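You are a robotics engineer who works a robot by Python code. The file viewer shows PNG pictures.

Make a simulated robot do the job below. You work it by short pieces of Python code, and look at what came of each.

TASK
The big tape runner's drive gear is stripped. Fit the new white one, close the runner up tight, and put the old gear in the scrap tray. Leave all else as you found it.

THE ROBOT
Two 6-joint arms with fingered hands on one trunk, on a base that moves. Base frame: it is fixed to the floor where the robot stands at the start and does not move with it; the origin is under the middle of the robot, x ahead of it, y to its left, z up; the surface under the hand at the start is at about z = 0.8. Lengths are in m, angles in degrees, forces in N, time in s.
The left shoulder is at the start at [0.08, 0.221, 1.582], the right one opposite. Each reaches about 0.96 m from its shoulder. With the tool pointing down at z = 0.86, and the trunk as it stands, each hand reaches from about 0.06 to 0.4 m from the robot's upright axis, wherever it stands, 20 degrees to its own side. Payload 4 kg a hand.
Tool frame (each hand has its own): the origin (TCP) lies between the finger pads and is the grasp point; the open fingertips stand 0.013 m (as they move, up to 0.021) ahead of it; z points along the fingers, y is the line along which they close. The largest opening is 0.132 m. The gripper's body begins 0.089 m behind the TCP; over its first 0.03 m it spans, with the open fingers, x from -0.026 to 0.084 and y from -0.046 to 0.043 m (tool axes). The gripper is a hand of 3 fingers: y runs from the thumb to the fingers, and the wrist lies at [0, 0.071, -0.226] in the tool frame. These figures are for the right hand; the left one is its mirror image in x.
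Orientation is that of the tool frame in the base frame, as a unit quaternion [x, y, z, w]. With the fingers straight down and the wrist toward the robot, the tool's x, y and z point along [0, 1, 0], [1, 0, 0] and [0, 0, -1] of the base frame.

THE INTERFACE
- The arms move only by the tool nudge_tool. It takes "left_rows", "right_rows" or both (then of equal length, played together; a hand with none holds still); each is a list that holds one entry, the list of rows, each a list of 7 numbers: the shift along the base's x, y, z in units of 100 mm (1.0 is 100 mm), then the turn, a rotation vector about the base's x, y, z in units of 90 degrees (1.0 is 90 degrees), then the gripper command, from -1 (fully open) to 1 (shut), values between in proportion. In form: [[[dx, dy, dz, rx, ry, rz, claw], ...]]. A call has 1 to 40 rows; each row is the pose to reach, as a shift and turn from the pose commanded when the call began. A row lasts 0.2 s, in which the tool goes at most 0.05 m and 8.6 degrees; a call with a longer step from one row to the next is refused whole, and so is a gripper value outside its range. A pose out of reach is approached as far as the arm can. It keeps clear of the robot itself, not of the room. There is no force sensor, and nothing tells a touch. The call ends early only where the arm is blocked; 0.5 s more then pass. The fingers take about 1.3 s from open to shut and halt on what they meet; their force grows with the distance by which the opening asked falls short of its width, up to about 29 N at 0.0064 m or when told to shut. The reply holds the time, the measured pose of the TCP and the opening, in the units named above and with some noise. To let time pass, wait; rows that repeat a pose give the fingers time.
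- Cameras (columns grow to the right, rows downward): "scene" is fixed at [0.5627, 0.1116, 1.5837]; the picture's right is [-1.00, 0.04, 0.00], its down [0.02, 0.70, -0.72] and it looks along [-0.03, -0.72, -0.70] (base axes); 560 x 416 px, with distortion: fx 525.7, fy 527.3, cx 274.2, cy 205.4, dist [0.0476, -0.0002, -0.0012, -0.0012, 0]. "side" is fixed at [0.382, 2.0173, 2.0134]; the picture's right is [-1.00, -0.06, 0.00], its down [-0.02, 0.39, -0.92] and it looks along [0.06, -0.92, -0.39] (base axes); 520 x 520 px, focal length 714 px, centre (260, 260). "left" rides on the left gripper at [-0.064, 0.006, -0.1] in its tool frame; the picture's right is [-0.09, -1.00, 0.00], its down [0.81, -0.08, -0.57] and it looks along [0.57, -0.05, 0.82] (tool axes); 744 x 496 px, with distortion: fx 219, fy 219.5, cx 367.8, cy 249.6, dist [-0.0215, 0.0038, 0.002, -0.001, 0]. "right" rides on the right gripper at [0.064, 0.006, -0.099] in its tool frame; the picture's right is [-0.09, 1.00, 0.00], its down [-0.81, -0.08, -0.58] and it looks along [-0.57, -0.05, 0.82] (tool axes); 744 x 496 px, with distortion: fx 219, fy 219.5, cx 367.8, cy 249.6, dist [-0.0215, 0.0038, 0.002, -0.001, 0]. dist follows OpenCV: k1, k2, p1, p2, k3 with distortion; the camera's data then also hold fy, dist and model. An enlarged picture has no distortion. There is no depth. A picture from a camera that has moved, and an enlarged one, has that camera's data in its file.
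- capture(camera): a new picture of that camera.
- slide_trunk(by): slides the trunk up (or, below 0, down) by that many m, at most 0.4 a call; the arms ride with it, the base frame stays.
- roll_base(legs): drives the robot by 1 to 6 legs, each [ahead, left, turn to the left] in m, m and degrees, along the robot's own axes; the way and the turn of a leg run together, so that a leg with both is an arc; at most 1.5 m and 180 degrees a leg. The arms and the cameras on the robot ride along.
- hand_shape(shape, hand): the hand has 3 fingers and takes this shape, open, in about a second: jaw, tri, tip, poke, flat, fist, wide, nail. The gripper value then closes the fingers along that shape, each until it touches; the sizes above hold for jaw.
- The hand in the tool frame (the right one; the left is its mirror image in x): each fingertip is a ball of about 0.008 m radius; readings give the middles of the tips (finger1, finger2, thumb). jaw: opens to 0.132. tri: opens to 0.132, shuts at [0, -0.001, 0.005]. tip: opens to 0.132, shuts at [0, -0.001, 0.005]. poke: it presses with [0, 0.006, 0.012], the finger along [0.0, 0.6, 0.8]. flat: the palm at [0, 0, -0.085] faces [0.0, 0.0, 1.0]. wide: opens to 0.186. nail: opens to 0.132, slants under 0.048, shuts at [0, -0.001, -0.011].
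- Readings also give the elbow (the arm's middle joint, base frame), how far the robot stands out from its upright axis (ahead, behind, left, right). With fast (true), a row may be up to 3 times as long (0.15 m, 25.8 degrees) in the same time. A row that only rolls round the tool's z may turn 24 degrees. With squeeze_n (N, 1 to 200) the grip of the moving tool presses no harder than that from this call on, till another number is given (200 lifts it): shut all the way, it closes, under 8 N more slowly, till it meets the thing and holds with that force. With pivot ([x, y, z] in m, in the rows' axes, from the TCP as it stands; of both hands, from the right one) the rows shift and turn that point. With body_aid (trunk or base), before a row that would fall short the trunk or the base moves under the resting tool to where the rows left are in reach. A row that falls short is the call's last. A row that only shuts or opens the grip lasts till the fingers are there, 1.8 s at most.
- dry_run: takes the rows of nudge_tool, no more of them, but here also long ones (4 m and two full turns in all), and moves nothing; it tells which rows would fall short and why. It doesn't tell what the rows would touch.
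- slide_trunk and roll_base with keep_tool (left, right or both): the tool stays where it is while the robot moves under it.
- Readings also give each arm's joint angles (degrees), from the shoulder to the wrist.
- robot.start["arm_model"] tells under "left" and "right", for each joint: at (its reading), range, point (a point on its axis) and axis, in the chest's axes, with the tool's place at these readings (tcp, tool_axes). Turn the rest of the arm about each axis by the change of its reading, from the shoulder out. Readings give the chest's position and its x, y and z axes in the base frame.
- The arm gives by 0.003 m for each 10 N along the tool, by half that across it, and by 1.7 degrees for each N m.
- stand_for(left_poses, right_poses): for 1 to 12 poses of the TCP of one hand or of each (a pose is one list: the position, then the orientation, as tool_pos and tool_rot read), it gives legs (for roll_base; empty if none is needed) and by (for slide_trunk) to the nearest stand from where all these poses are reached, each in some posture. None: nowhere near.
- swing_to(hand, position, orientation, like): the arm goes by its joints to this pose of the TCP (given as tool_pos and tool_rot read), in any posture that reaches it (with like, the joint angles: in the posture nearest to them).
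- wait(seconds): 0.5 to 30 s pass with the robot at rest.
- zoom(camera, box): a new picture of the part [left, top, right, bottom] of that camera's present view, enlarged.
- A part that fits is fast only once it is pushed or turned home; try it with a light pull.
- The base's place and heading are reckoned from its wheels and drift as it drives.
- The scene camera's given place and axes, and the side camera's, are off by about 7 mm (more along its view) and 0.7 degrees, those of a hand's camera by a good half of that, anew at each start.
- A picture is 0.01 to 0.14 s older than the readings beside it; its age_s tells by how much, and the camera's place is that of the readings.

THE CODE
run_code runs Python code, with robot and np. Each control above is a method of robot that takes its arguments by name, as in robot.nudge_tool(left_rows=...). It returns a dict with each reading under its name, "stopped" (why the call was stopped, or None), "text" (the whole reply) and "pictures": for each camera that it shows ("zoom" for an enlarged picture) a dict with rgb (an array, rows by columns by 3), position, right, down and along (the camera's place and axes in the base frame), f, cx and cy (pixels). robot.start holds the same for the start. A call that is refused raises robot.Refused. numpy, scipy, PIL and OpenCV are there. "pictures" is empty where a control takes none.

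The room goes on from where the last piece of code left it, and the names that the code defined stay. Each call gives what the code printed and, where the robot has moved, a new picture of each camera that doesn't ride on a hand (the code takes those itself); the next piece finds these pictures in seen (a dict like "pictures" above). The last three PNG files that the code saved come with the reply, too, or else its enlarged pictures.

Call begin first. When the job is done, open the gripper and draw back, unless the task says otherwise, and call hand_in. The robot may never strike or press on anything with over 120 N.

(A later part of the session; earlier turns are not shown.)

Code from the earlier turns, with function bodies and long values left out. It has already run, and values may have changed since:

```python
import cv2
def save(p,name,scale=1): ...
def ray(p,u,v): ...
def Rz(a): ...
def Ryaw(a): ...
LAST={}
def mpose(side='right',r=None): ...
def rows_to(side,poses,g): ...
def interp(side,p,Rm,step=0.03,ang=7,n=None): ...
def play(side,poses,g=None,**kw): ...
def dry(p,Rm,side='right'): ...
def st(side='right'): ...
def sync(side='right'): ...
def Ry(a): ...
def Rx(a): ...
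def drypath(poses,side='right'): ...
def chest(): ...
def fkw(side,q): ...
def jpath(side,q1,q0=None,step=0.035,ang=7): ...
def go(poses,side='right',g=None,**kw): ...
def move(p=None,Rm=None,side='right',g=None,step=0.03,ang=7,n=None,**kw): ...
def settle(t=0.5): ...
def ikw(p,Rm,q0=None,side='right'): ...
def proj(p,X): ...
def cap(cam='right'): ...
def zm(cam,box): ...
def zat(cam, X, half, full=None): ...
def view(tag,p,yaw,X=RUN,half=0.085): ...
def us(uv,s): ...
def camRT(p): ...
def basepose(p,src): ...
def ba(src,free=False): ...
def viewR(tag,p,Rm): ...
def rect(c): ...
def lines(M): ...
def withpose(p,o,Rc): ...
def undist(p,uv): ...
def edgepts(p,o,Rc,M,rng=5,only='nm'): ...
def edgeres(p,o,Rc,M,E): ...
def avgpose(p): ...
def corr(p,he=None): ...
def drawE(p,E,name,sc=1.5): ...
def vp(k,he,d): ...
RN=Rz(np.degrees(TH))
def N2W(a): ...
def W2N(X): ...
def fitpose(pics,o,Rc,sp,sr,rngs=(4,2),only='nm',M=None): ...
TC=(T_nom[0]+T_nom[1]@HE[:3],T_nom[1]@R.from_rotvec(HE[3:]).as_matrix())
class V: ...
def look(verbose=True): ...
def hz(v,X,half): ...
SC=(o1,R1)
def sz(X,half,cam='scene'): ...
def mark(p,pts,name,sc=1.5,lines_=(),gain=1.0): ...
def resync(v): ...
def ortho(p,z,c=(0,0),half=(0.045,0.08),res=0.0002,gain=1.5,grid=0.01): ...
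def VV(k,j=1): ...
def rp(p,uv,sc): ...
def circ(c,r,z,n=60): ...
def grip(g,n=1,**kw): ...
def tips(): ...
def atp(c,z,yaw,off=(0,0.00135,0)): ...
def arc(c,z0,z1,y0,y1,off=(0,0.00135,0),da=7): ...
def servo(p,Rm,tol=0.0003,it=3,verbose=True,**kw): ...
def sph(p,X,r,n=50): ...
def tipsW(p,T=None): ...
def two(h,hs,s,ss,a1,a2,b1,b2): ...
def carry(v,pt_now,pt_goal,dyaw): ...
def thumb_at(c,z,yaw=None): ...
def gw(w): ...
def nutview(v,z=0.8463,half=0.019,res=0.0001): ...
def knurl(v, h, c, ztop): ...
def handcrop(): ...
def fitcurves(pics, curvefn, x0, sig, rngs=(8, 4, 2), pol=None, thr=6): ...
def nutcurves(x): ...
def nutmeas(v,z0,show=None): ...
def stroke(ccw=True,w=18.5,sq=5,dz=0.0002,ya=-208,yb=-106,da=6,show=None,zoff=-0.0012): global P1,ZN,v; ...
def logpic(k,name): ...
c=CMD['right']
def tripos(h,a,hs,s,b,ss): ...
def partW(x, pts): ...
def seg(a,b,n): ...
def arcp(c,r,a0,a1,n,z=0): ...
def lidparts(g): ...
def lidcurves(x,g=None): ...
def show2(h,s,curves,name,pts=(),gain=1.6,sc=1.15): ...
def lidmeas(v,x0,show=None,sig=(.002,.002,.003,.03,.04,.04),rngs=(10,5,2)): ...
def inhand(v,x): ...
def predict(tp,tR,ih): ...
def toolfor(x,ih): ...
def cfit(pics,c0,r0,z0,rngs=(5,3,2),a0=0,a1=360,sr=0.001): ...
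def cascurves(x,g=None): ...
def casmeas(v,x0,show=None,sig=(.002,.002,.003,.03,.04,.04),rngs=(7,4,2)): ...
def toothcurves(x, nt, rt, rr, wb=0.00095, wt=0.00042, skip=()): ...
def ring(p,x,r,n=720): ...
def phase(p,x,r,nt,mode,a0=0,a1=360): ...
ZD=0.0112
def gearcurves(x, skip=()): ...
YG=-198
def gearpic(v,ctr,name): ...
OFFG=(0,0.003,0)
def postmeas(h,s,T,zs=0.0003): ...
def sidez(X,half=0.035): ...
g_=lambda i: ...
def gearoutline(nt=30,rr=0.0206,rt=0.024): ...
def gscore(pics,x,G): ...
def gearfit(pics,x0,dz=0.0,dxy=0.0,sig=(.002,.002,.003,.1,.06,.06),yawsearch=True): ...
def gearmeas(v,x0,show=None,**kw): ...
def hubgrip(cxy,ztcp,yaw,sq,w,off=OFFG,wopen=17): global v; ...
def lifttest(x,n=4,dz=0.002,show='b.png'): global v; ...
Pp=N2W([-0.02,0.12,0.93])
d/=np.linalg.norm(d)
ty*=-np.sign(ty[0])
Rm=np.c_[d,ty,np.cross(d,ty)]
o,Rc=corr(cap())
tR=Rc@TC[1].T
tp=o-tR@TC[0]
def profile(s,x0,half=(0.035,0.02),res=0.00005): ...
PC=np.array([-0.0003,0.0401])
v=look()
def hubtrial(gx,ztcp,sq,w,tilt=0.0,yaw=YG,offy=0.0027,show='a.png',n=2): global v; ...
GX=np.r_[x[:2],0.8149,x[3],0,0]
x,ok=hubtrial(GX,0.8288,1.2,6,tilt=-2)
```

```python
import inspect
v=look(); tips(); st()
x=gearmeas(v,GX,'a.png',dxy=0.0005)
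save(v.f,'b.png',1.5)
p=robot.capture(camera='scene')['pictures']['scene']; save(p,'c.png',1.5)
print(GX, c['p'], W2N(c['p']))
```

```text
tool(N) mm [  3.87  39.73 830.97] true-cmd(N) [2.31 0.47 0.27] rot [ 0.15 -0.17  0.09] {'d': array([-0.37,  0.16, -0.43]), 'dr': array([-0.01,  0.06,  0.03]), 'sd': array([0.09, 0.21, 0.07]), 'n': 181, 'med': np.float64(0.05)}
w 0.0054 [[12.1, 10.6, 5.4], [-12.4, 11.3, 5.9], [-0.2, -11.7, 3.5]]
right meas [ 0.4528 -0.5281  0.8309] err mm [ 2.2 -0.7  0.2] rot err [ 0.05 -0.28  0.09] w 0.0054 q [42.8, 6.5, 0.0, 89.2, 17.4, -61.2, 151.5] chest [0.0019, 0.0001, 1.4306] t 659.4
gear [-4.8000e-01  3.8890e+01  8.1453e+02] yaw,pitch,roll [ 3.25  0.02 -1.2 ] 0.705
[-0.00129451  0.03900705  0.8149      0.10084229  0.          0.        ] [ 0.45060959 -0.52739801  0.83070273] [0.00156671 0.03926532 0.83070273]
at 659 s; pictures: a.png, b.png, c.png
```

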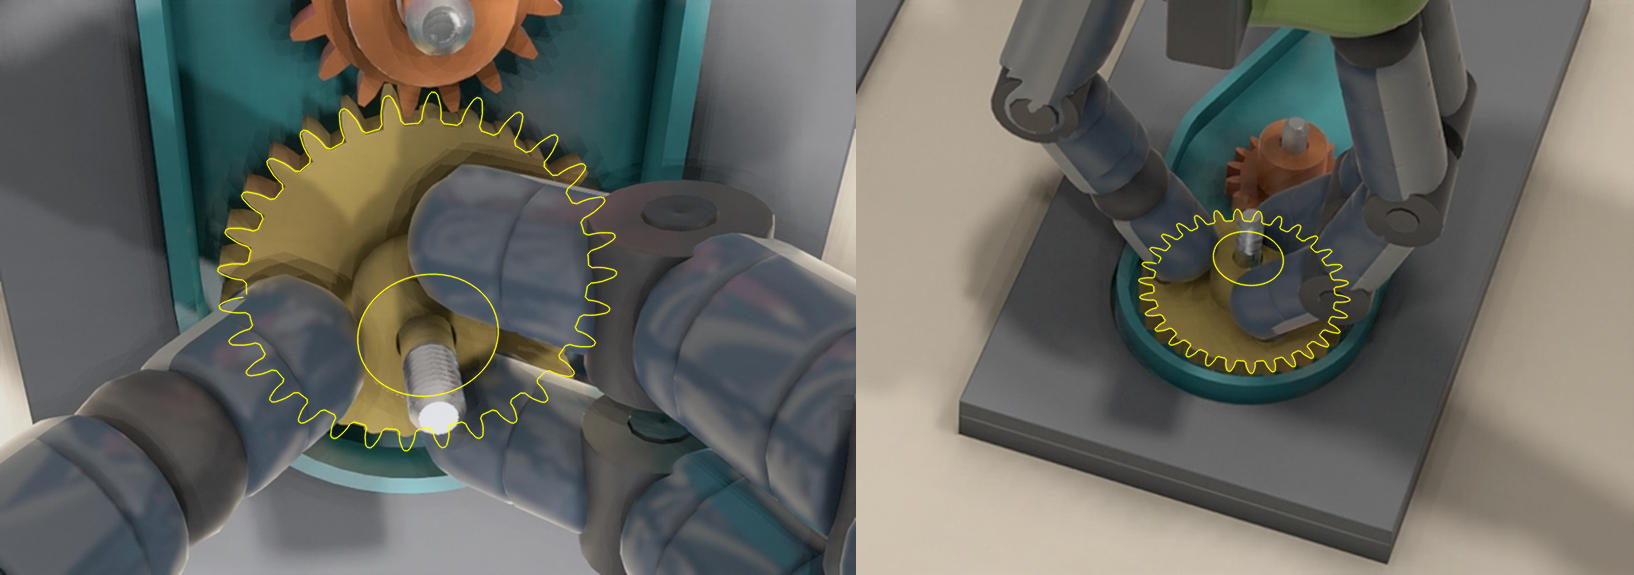

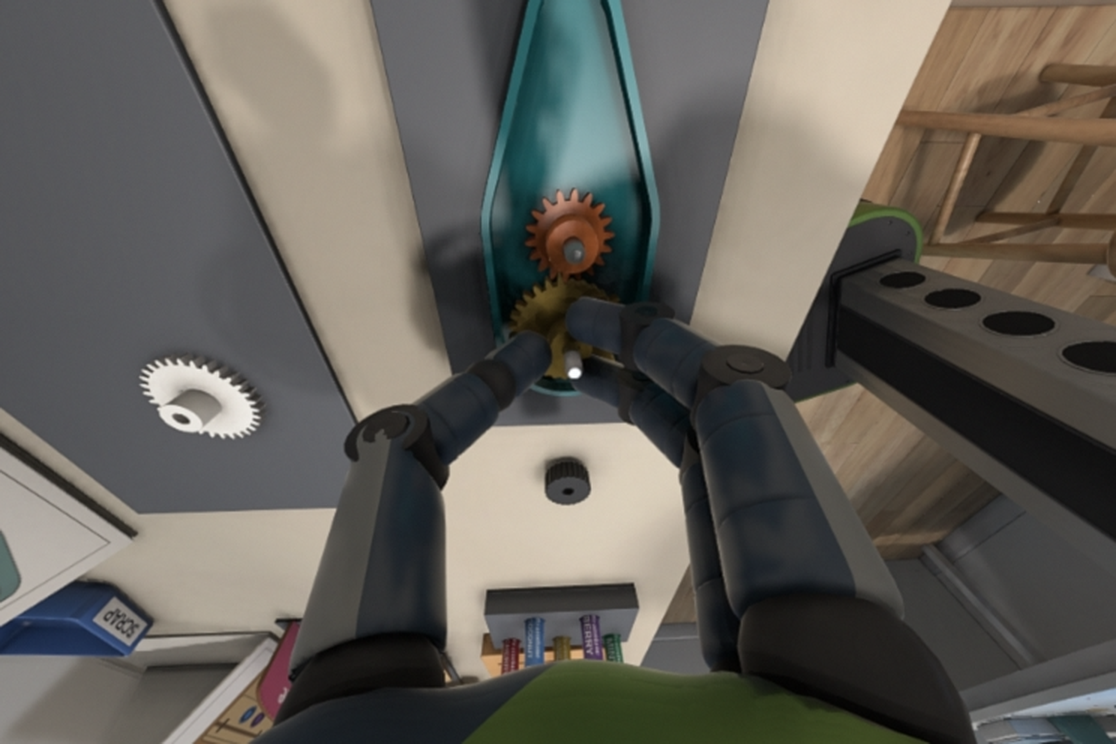

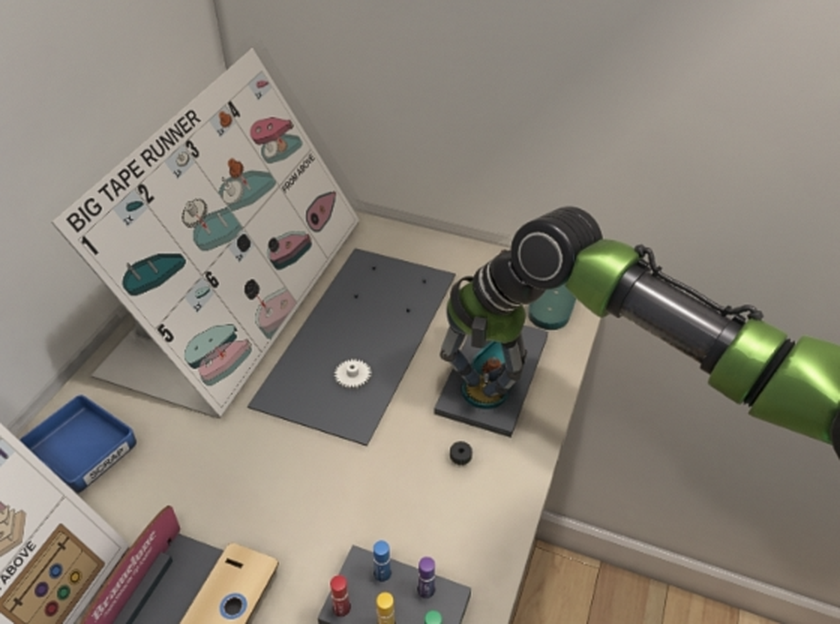

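```python
print('in hand',(inhand(v,x)[0]*1000).round(2))
move(c['p']+RN@np.array([0.0009,0.0,0.002]),step=0.0007); settle(); v=look(); tips()
x=gearmeas(v,x+[0,0,0.0008,0,0,0],'a.png',dz=0.002,dxy=0.001); print('in hand',(inhand(v,x)[0]*1000).round(2))
```

```text
in hand [ 0.48  3.89 16.57]
tool(N) mm [  3.87  39.52 832.03] true-cmd(N) [ 1.41  0.26 -0.67] rot [ 0.11 -0.17  0.09] {'d': array([-0.38, -0.43, -0.68]), 'dr': array([-0.03,  0.04, -0.02]), 'sd': array([0.09, 0.22, 0.08]), 'n': 172, 'med': np.float64(0.05)}
w 0.0054 [[12.1, 10.6, 5.4], [-12.4, 11.3, 5.9], [-0.2, -11.7, 3.5]]
gear [-1.5000e-01  3.8910e+01  8.1456e+02] yaw,pitch,roll [ 3.01 -0.17 -0.6 ] 0.728
in hand [ 0.27  3.51 17.59]
at 661 s; pictures: scene, side, a.png
```

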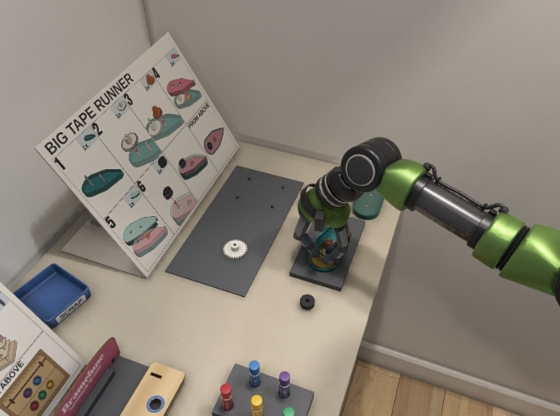

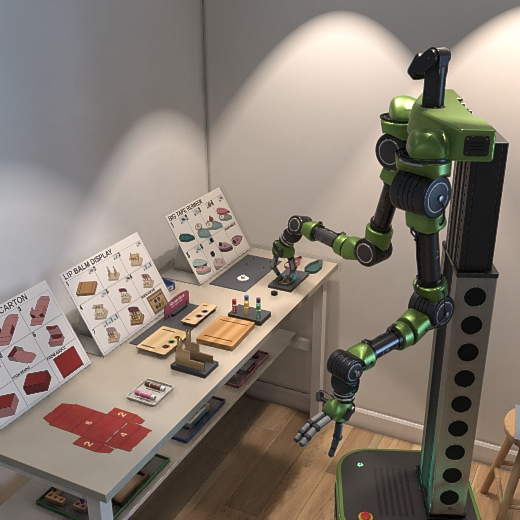

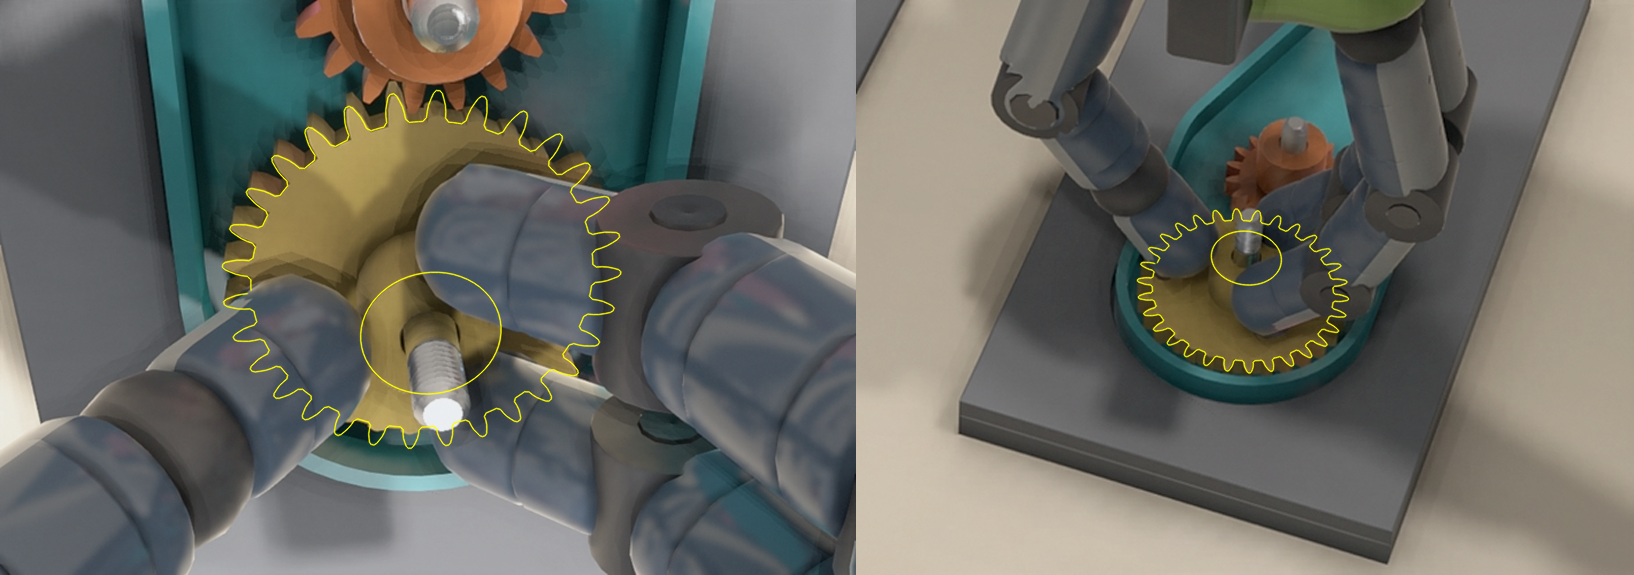

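```python
st()
grip(gw(20),3); settle(); v=look(); tips(); st()
x=gearmeas(v,x,'a.png',dz=0.001,dxy=0.001); print('in hand',(inhand(v,x)[0]*1000).round(2))
move(c['p']+[0,0,0.022],step=0.005); settle(); v=look(); tips()
for w in [14,10,6,3]:
    grip(gw(w),3); tips()
grip(gw(20),3)
print(LAST['text'])
```

```text
right meas [ 0.4531 -0.5278  0.8329] err mm [ 1.7 -0.   0.2] rot err [ 0.05 -0.28  0.09] w 0.0054 q [42.8, 6.5, 0.0, 89.3, 17.4, -61.4, 151.5] chest [0.0019, 0.0003, 1.4306] t 660.9
tool(N) mm [  4.54  39.46 832.23] true-cmd(N) [ 2.08  0.2  -0.47] rot [ 0.16 -0.16  0.08] {'d': array([-0.26,  0.24,  0.07]), 'dr': array([-0.02,  0.05,  0.05]), 'sd': array([0.09, 0.21, 0.09]), 'n': 168, 'med': np.float64(0.06)}
w 0.0192 [[11.3, 17.6, 5.0], [-12.2, 18.0, 4.5], [-0.5, -19.2, 3.6]]
right meas [ 0.4535 -0.5295  0.8321] err mm [ 2.1 -1.7 -0.6] rot err [ 0.05 -0.28  0.09] w 0.0192 q [42.8, 6.5, 0.0, 89.4, 17.3, -61.4, 151.6] chest [0.0021, -0.0004, 1.4306] t 663.4
gear [-1.1000e-01  3.8860e+01  8.1462e+02] yaw,pitch,roll [ 2.74  0.24 -1.04] 0.829
in hand [ 0.22  4.12 17.75]
tool(N) mm [  3.09  39.57 855.01] true-cmd(N) [0.62 0.3  0.31] rot [ 0.13 -0.19  0.07] {'d': array([-0.16, -0.04, -0.46]), 'dr': array([-0.01,  0.03, -0.01]), 'sd': array([0.1 , 0.23, 0.1 ]), 'n': 187, 'med': np.float64(0.05)}
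w 0.0192 [[11.3, 17.6, 5.0], [-12.2, 18.0, 4.5], [-0.5, -19.2, 3.6]]
w 0.0144 [[12.8, 15.3, 4.9], [-11.7, 14.9, 5.3], [-0.1, -16.1, 3.6]]
w 0.0109 [[12.1, 13.3, 5.1], [-11.8, 13.9, 5.1], [-0.1, -13.5, 4.3]]
w 0.0071 [[11.4, 10.6, 4.8], [-12.7, 11.4, 5.0], [0.2, -11.6, 4.1]]
w 0.0039 [[11.9, 9.5, 5.0], [-11.8, 10.2, 5.5], [-0.3, -9.6, 4.3]]
clock: 670.7
left_tool_pos: [0.3337, 0.4393, 0.7792]
left_tool_rot: [0.397, 0.852, 0.309, 0.144]
left_grip_width: 0.132
left_shape: jaw
left_fingertips: [[-0.0121, 0.073, 0.005], [0.012, 0.0747, 0.0054], [-0.0006, -0.0745, 0.0037]]
left_joint angles: [41.4, -20.2, 0.0, 105.0, 0.1, -84.9, -1.5]
left_elbow: [0.0103, 0.1586, 1.0696]
right_tool_pos: [0.4517, -0.5279, 0.855]
right_tool_rot: [-0.588, 0.808, 0.013, -0.008]
right_grip_width: 0.0206
right_shape: jaw
right_fingertips: [[0.0121, 0.0178, 0.0057], [-0.0114, 0.0187, 0.0052], [0.0009, -0.0192, 0.0041]]
right_joint angles: [42.9, 6.4, 0.0, 93.3, 16.8, -65.1, 152.8]
right_elbow: [0.1385, -0.2744, 1.0653]
right joints allow a turn about the tool's z of: [10.0, -90.0]
trunk travel left (down, up): [-0.684, 0.156]
robot x, y, heading: [-0.0007, -0.0011, 0.0]
stands out: [0.516, 0.29, 0.5, 0.615]
chest position: [0.0021, -0.0004, 1.4306]
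chest axes: [[1.0, 0.0, -0.0012], [0.0, 1.0, 0.0005], [0.0012, -0.0005, 1.0]]
at 671 s; pictures: scene, side, a.png
```

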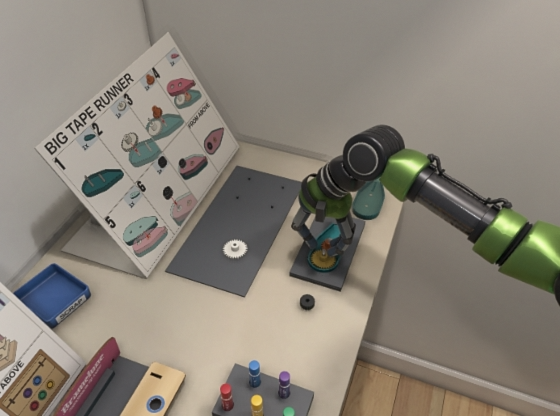

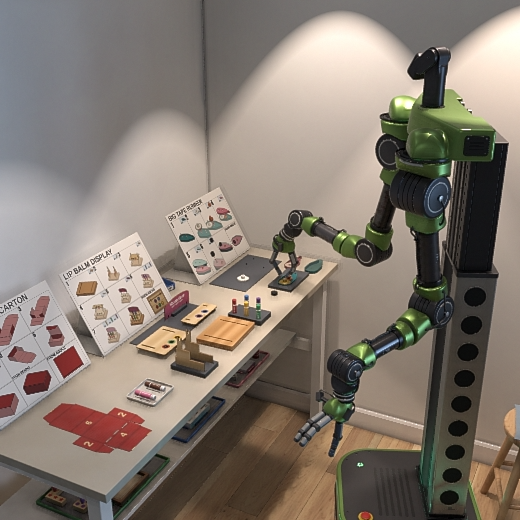

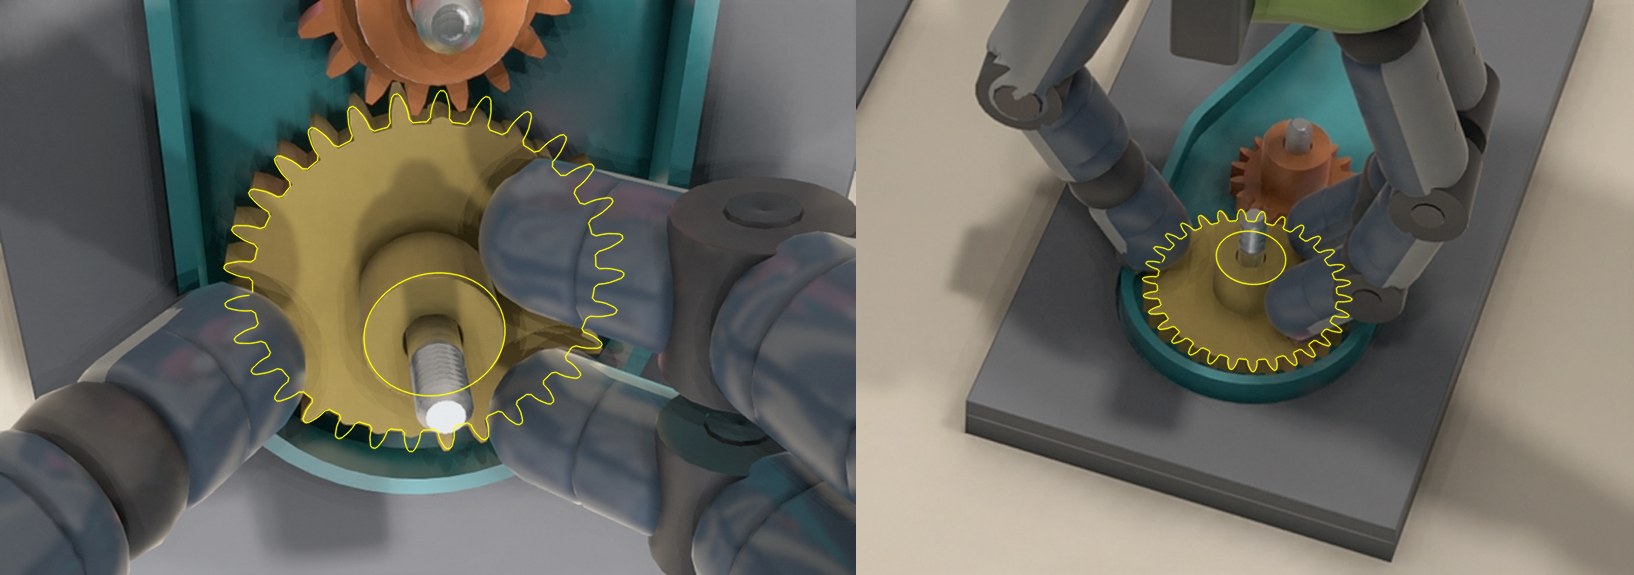

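```python
print(ZD)
move(c['p']+[0,0,0.025],step=0.02)
move(*atp((0.1685,0.071),0.86,YG,OFFG),step=0.03); settle(); v=look()
NG=gearmeas(v,np.array([0.1685,0.071,0.809,0,0,0]),'a.png')
save(v.f,'b.png',1.5)
```

```text
0.0112
tool(N) mm [171.99  71.94 859.65] true-cmd(N) [ 0.5   0.67 -0.35] rot [-0.06  0.08  0.02] {'d': array([ 0.57,  0.5 , -0.54]), 'dr': array([ 0.03, -0.04,  0.  ]), 'sd': array([0.13, 0.18, 0.07]), 'n': 226, 'med': np.float64(0.07)}
gear [168.58  70.94 808.05] yaw,pitch,roll [-0.24 -0.23  0.01] 0.015
at 674 s; pictures: scene, side, a.png, b.png
```

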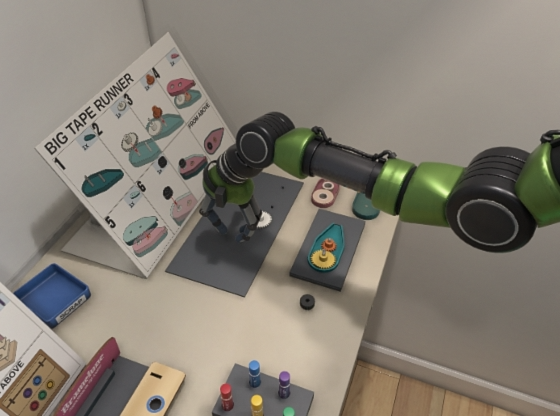

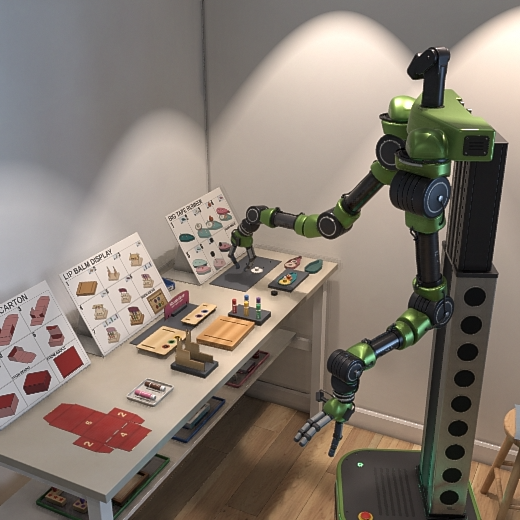

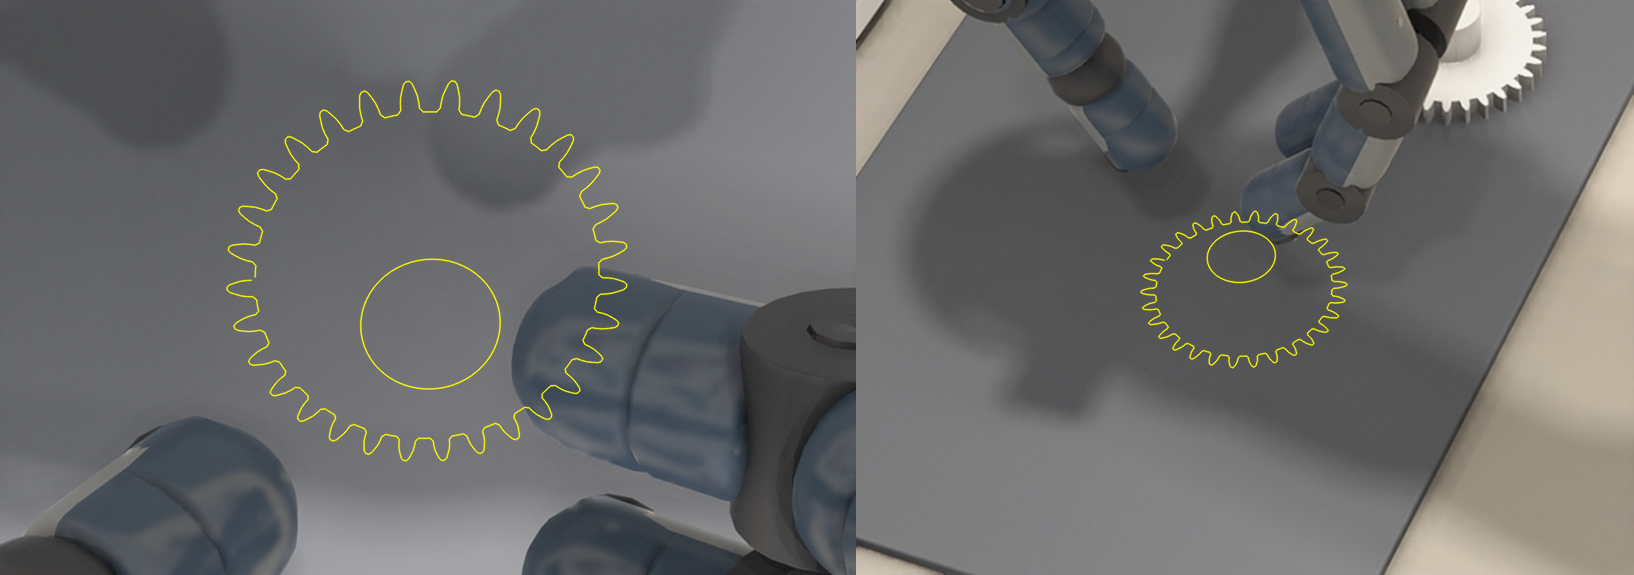

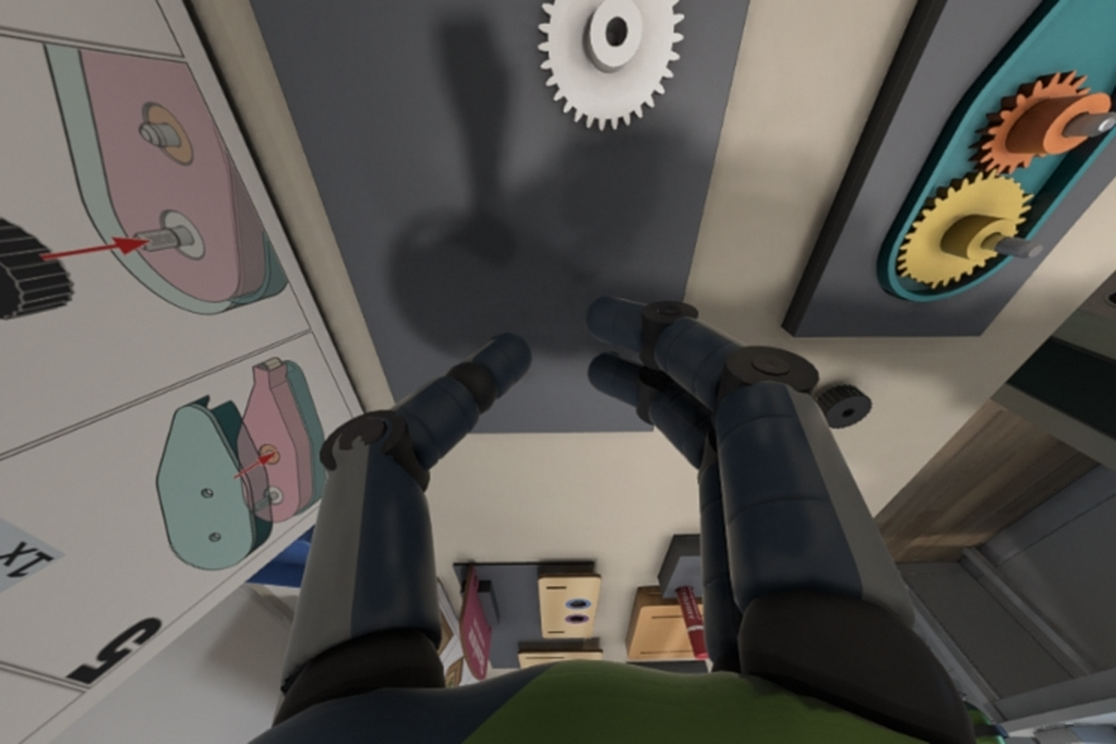

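```python
st(); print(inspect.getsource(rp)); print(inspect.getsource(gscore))
X=rp(v.f,(615/1.5,32/1.5),0.8202); print(X, W2N(X)*1000)
g0=W2N(X)
NG=gearmeas(v,np.array([g0[0],g0[1],0.809,0,0,0]),'a.png',dxy=0.002)
p=robot.zoom(camera='scene',box=[150,130,410,330])['pictures']['zoom']; save(p,'b.png')
```

```text
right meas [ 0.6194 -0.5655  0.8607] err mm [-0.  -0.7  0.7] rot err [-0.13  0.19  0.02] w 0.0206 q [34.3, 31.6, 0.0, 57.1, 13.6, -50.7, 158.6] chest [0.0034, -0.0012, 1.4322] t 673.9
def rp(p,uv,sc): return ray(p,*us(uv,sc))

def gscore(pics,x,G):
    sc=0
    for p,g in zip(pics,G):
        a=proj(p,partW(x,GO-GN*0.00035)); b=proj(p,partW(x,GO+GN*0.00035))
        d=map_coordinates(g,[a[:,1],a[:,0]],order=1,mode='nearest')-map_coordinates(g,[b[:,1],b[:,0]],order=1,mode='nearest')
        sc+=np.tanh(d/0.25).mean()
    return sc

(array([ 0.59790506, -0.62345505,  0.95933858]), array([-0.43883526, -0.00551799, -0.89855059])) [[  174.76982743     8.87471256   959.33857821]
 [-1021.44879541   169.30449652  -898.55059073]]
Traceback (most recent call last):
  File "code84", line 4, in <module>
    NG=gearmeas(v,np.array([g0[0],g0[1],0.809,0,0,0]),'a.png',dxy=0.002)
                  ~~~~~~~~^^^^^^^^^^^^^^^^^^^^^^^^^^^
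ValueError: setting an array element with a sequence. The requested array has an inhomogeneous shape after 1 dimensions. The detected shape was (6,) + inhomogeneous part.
at 674 s; pictures: none, as the robot has not moved
```

```python
def onz(p,uv,z):
    o,d=ray(p,*uv); return o+d*(z-o[2])/d[2]
X=onz(v.f,(615/1.5,32/1.5),0.8202); g0=W2N(X); print(g0*1000)
NG=gearmeas(v,np.array([g0[0],g0[1],0.809,0,0,0]),'a.png',dxy=0.002)
p=robot.zoom(camera='scene',box=[150,130,410,330])['pictures']['zoom']; save(p,'b.png')
```

```text
[154.39269019 -20.16159898 820.2       ]
gear [154.2  -20.05 809.19] yaw,pitch,roll [ 3.13  0.18 -1.07] 1.144
at 674 s; pictures: a.png, b.png
```

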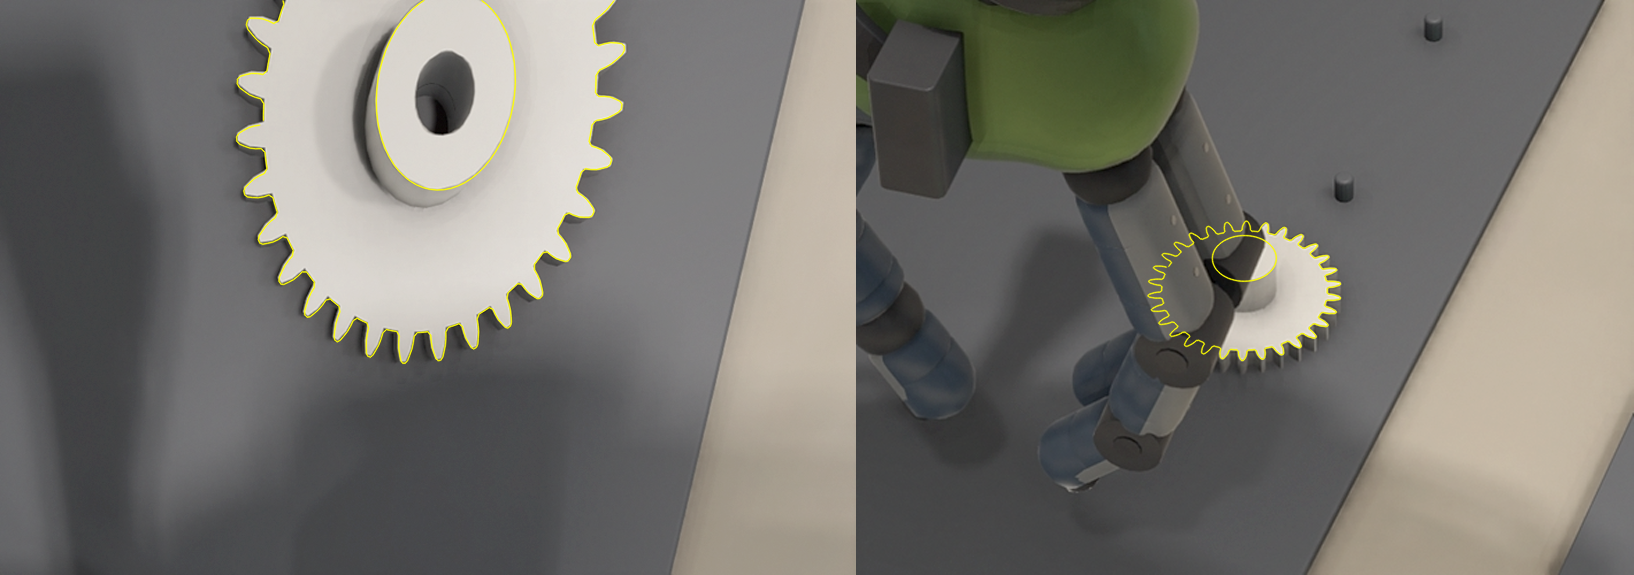

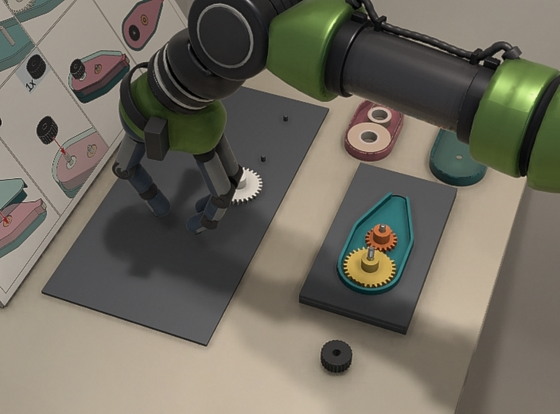

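```python
move(c['p']+[0,0,0.01],step=0.01)
move(*atp(NG[:2],0.87,YG,OFFG),step=0.015); settle(); v=look()
NG=gearmeas(v,NG,'a.png',dxy=0.001); st()
```

```text
tool(N) mm [160.81 -18.32 869.13] true-cmd(N) [ 3.63  1.46 -0.87] rot [-0.03  0.1   0.04] {'d': array([0.79, 0.94, 0.61]), 'dr': array([ 0.01, -0.09,  0.01]), 'sd': array([0.13, 0.15, 0.07]), 'n': 269, 'med': np.float64(0.1)}
gear [154.01 -19.77 809.32] yaw,pitch,roll [ 2.69 -0.36 -0.12] 1.789
right meas [ 0.573  -0.6442  0.8682] err mm [ 2.5 -1.3 -1.8] rot err [-0.13  0.19  0.02] w 0.0206 q [43.3, 34.4, 0.0, 54.1, 20.1, -53.0, 147.7] chest [0.003, -0.0015, 1.4322] t 677.0
at 677 s; pictures: scene, side, a.png
```

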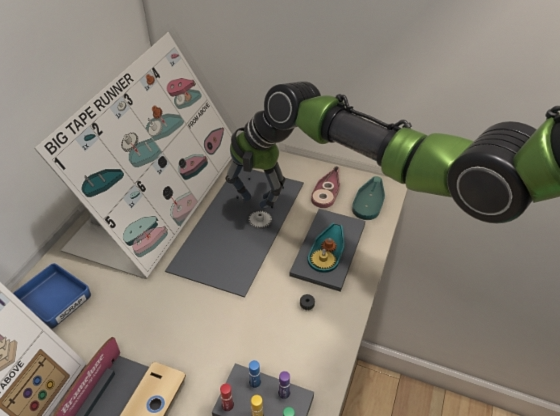

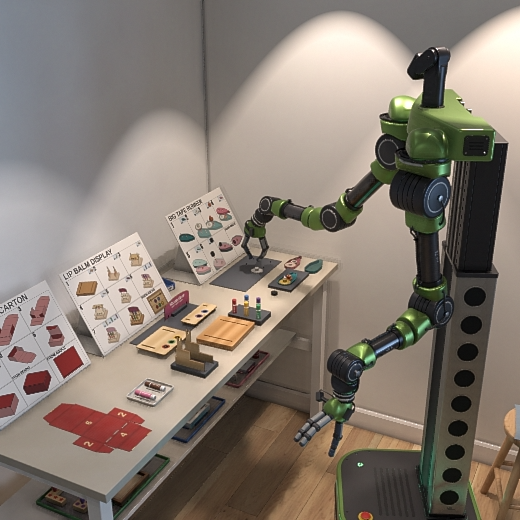

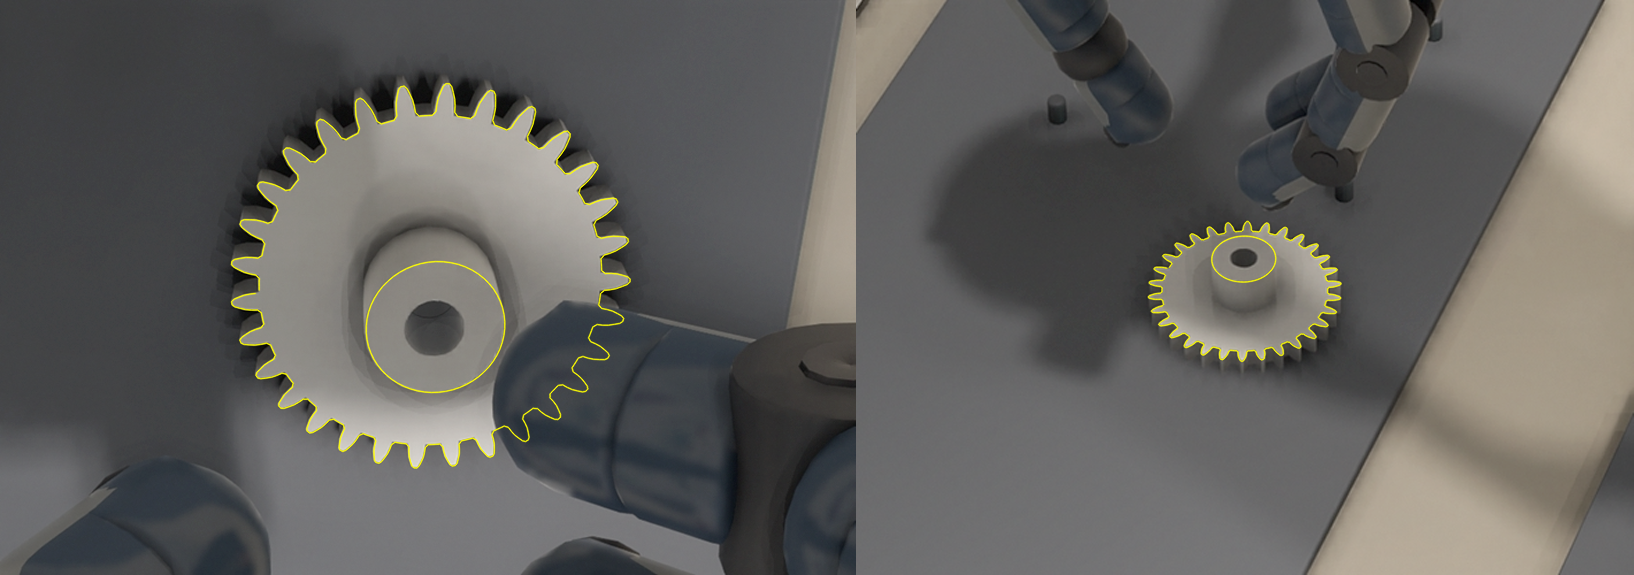

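```python
grip(gw(22),2)
zt=NG[2]+0.0160
v=servo(*atp(NG[:2],zt+0.005,YG,(0,0.0,0)),it=4,tol=0.0004,step=0.006); resync(v)
move(*atp(NG[:2],zt,YG,(0,0,0)),step=0.0012); settle(); v=look()
x=gearmeas(v,NG,None,dxy=0.0005); print('in hand',(inhand(v,x)[0]*1000).round(2)); tips()
for w in [14,10.5,7]:
    grip(gw(w),2,squeeze_n=3); settle(); v=look(); x=gearmeas(v,x,'w%d.png'%w,dxy=0.002,yawsearch=False); print(w,'in hand',(inhand(v,x)[0]*1000).round(2)); tips()
```

```text
servo err mm [ 0.43 -0.08  0.05] rot [0.05 0.25 0.22] it 3 221 [0.12 0.11 0.06]
tool(N) mm [154.65 -21.3  824.99] true-cmd(N) [ 0.64 -1.53 -0.33] rot [-0.24 -0.27  0.22] {'d': array([-0.42,  0.07, -1.11]), 'dr': array([-0.14,  0.02,  0.05]), 'sd': array([0.11, 0.1 , 0.06]), 'n': 220, 'med': np.float64(0.14)}
gear [154.06 -19.91 809.07] yaw,pitch,roll [ 2.72 -0.2  -0.42] 1.097
in hand [-1.51  0.53 15.92]
w 0.0227 [[12.1, 19.1, 5.7], [-11.4, 19.4, 5.1], [-0.1, -19.5, 4.2]]
tool(N) mm [154.7  -21.35 825.05] true-cmd(N) [ 0.69 -1.58 -0.27] rot [-0.23 -0.27  0.21] {'d': array([-0.41,  0.05, -1.15]), 'dr': array([-0.14,  0.02,  0.05]), 'sd': array([0.11, 0.11, 0.05]), 'n': 223, 'med': np.float64(0.13)}
gear [153.13 -19.92 808.94] yaw,pitch,roll [ 2.57  0.1  -0.13] 1.002
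14 in hand [-1.65  1.5  16.1 ]
w 0.0155 [[11.4, 15.3, 5.0], [-11.9, 15.7, 4.6], [-0.4, -15.9, 4.3]]
tool(N) mm [154.82 -21.29 825.36] true-cmd(N) [ 0.81 -1.52  0.04] rot [-0.24 -0.29  0.22] {'d': array([-0.39,  0.08, -1.14]), 'dr': array([-0.15,  0.02,  0.05]), 'sd': array([0.12, 0.11, 0.06]), 'n': 221, 'med': np.float64(0.14)}
gear [151.72 -20.54 808.87] yaw,pitch,roll [ 2.73  0.39 -0.67] 0.918
10.5 in hand [-1.11  3.09 16.47]
w 0.0095 [[12.2, 11.6, 4.9], [-11.7, 13.1, 4.9], [-1.2, -12.4, 3.9]]
tool(N) mm [154.73 -21.32 825.34] true-cmd(N) [ 0.73 -1.55  0.02] rot [-0.24 -0.28  0.22] {'d': array([-0.36,  0.09, -1.15]), 'dr': array([-0.15,  0.02,  0.05]), 'sd': array([0.1 , 0.1 , 0.05]), 'n': 241, 'med': np.float64(0.13)}
gear [151.47 -20.66 808.82] yaw,pitch,roll [ 2.61  0.37 -0.67] 0.924
7 in hand [-1.04  3.27 16.5 ]
w 0.0088 [[12.7, 11.4, 5.6], [-11.7, 13.1, 4.9], [0.2, -12.0, 4.3]]
at 692 s; pictures: scene, side, w14.png, w10.png, w7.png
```

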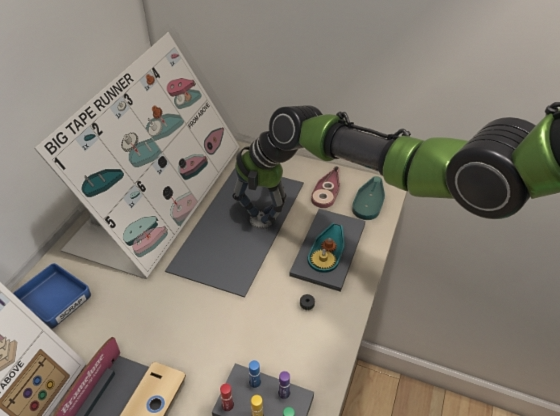

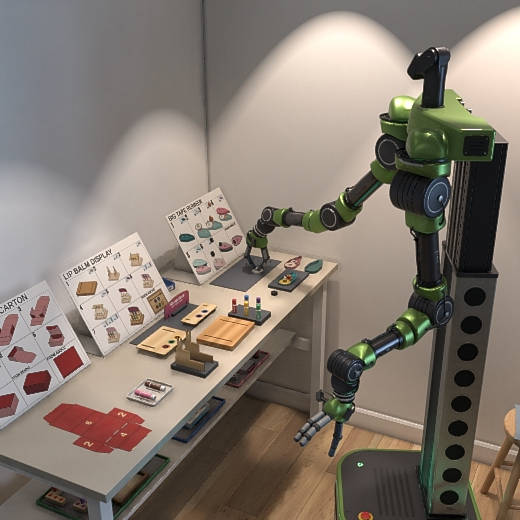

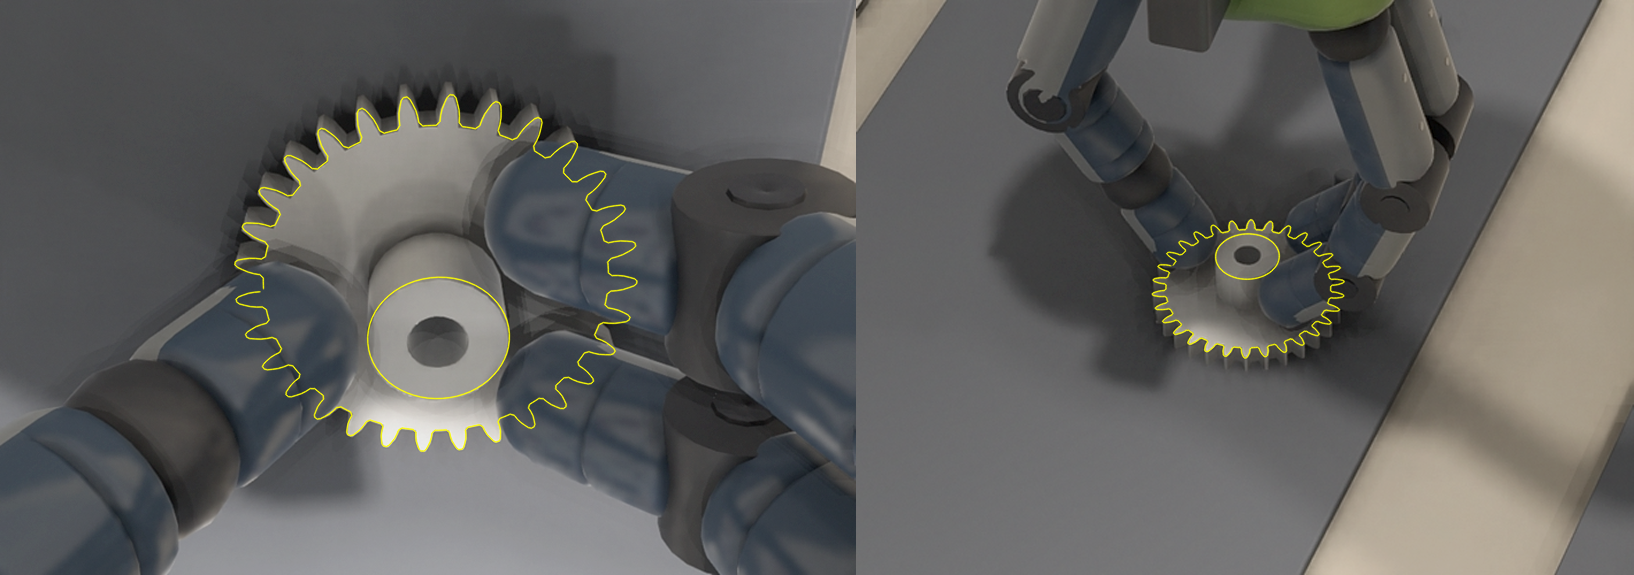

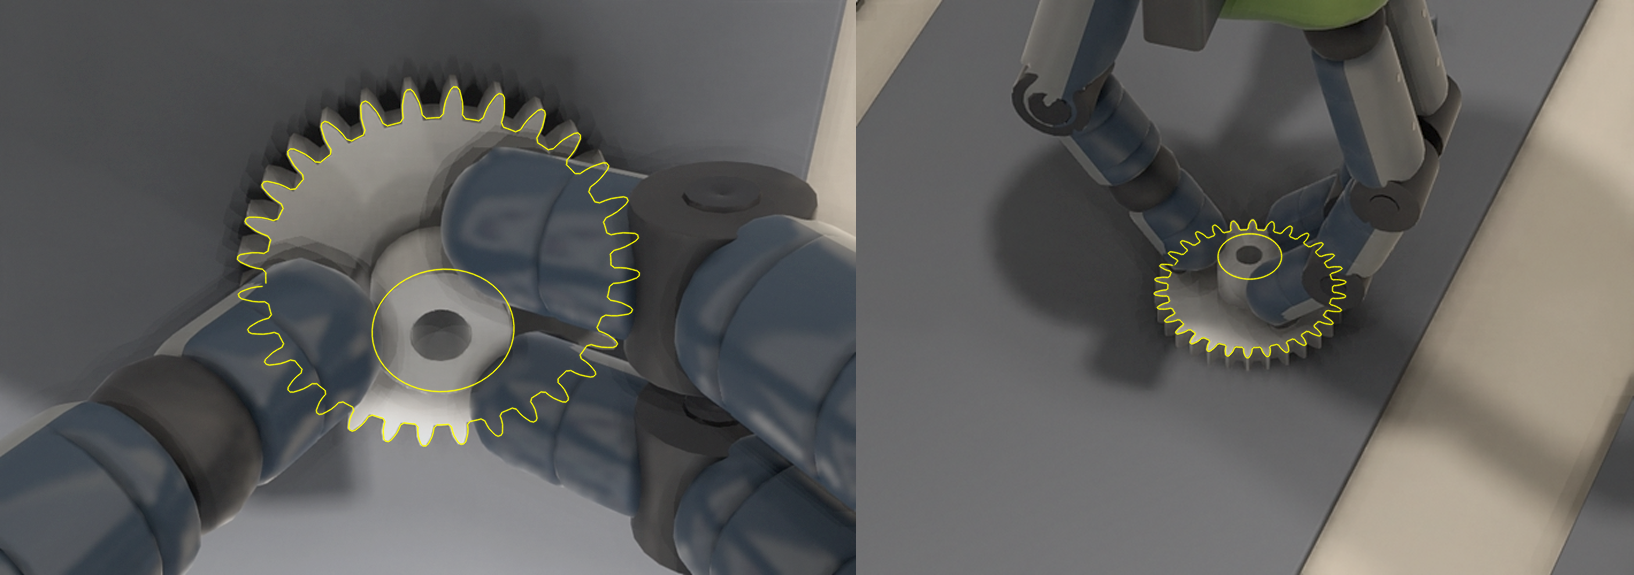

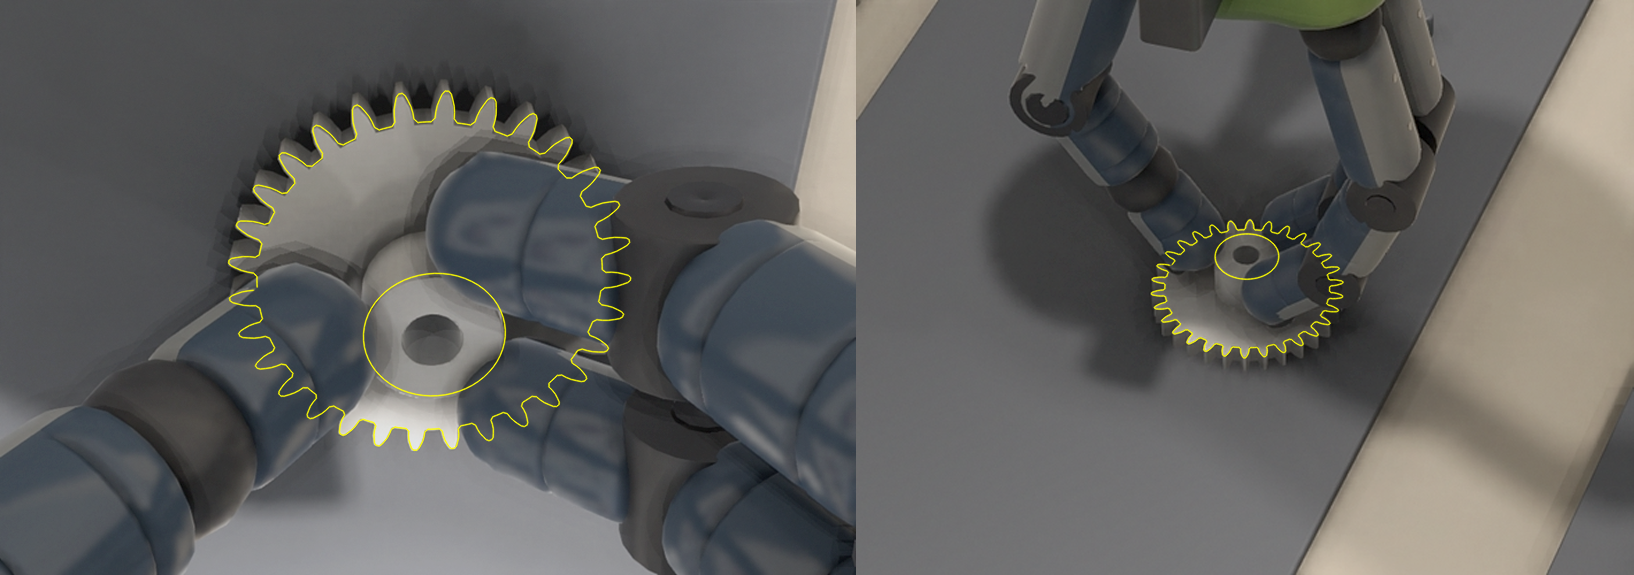

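```python
move(c['p']+[0,0,0.006],step=0.006); 
im=[handcrop() for i in range(3)]
v=look(); x1=gearmeas(v,x+[0,0,0.003,0,0,0],'a.png',dz=0.0036,yawsearch=False); print('in hand',(inhand(v,x1)[0]*1000).round(2)); tips()
save(np.hstack(im),'b.png')
```

```text
tool(N) mm [154.17 -20.09 831.78] true-cmd(N) [ 0.16 -0.32  0.46] rot [-0.2  -0.35  0.23] {'d': array([ 0.71, -0.01,  0.26]), 'dr': array([-0.07,  0.04,  0.02]), 'sd': array([0.11, 0.11, 0.06]), 'n': 233, 'med': np.float64(0.1)}
gear [150.66 -19.2  814.57] yaw,pitch,roll [2.48 0.96 0.02] 0.826
in hand [-1.28  3.5  17.18]
w 0.0087 [[12.7, 11.4, 5.6], [-11.7, 13.1, 4.9], [0.2, -12.0, 4.3]]
at 693 s; pictures: scene, side, a.png
```

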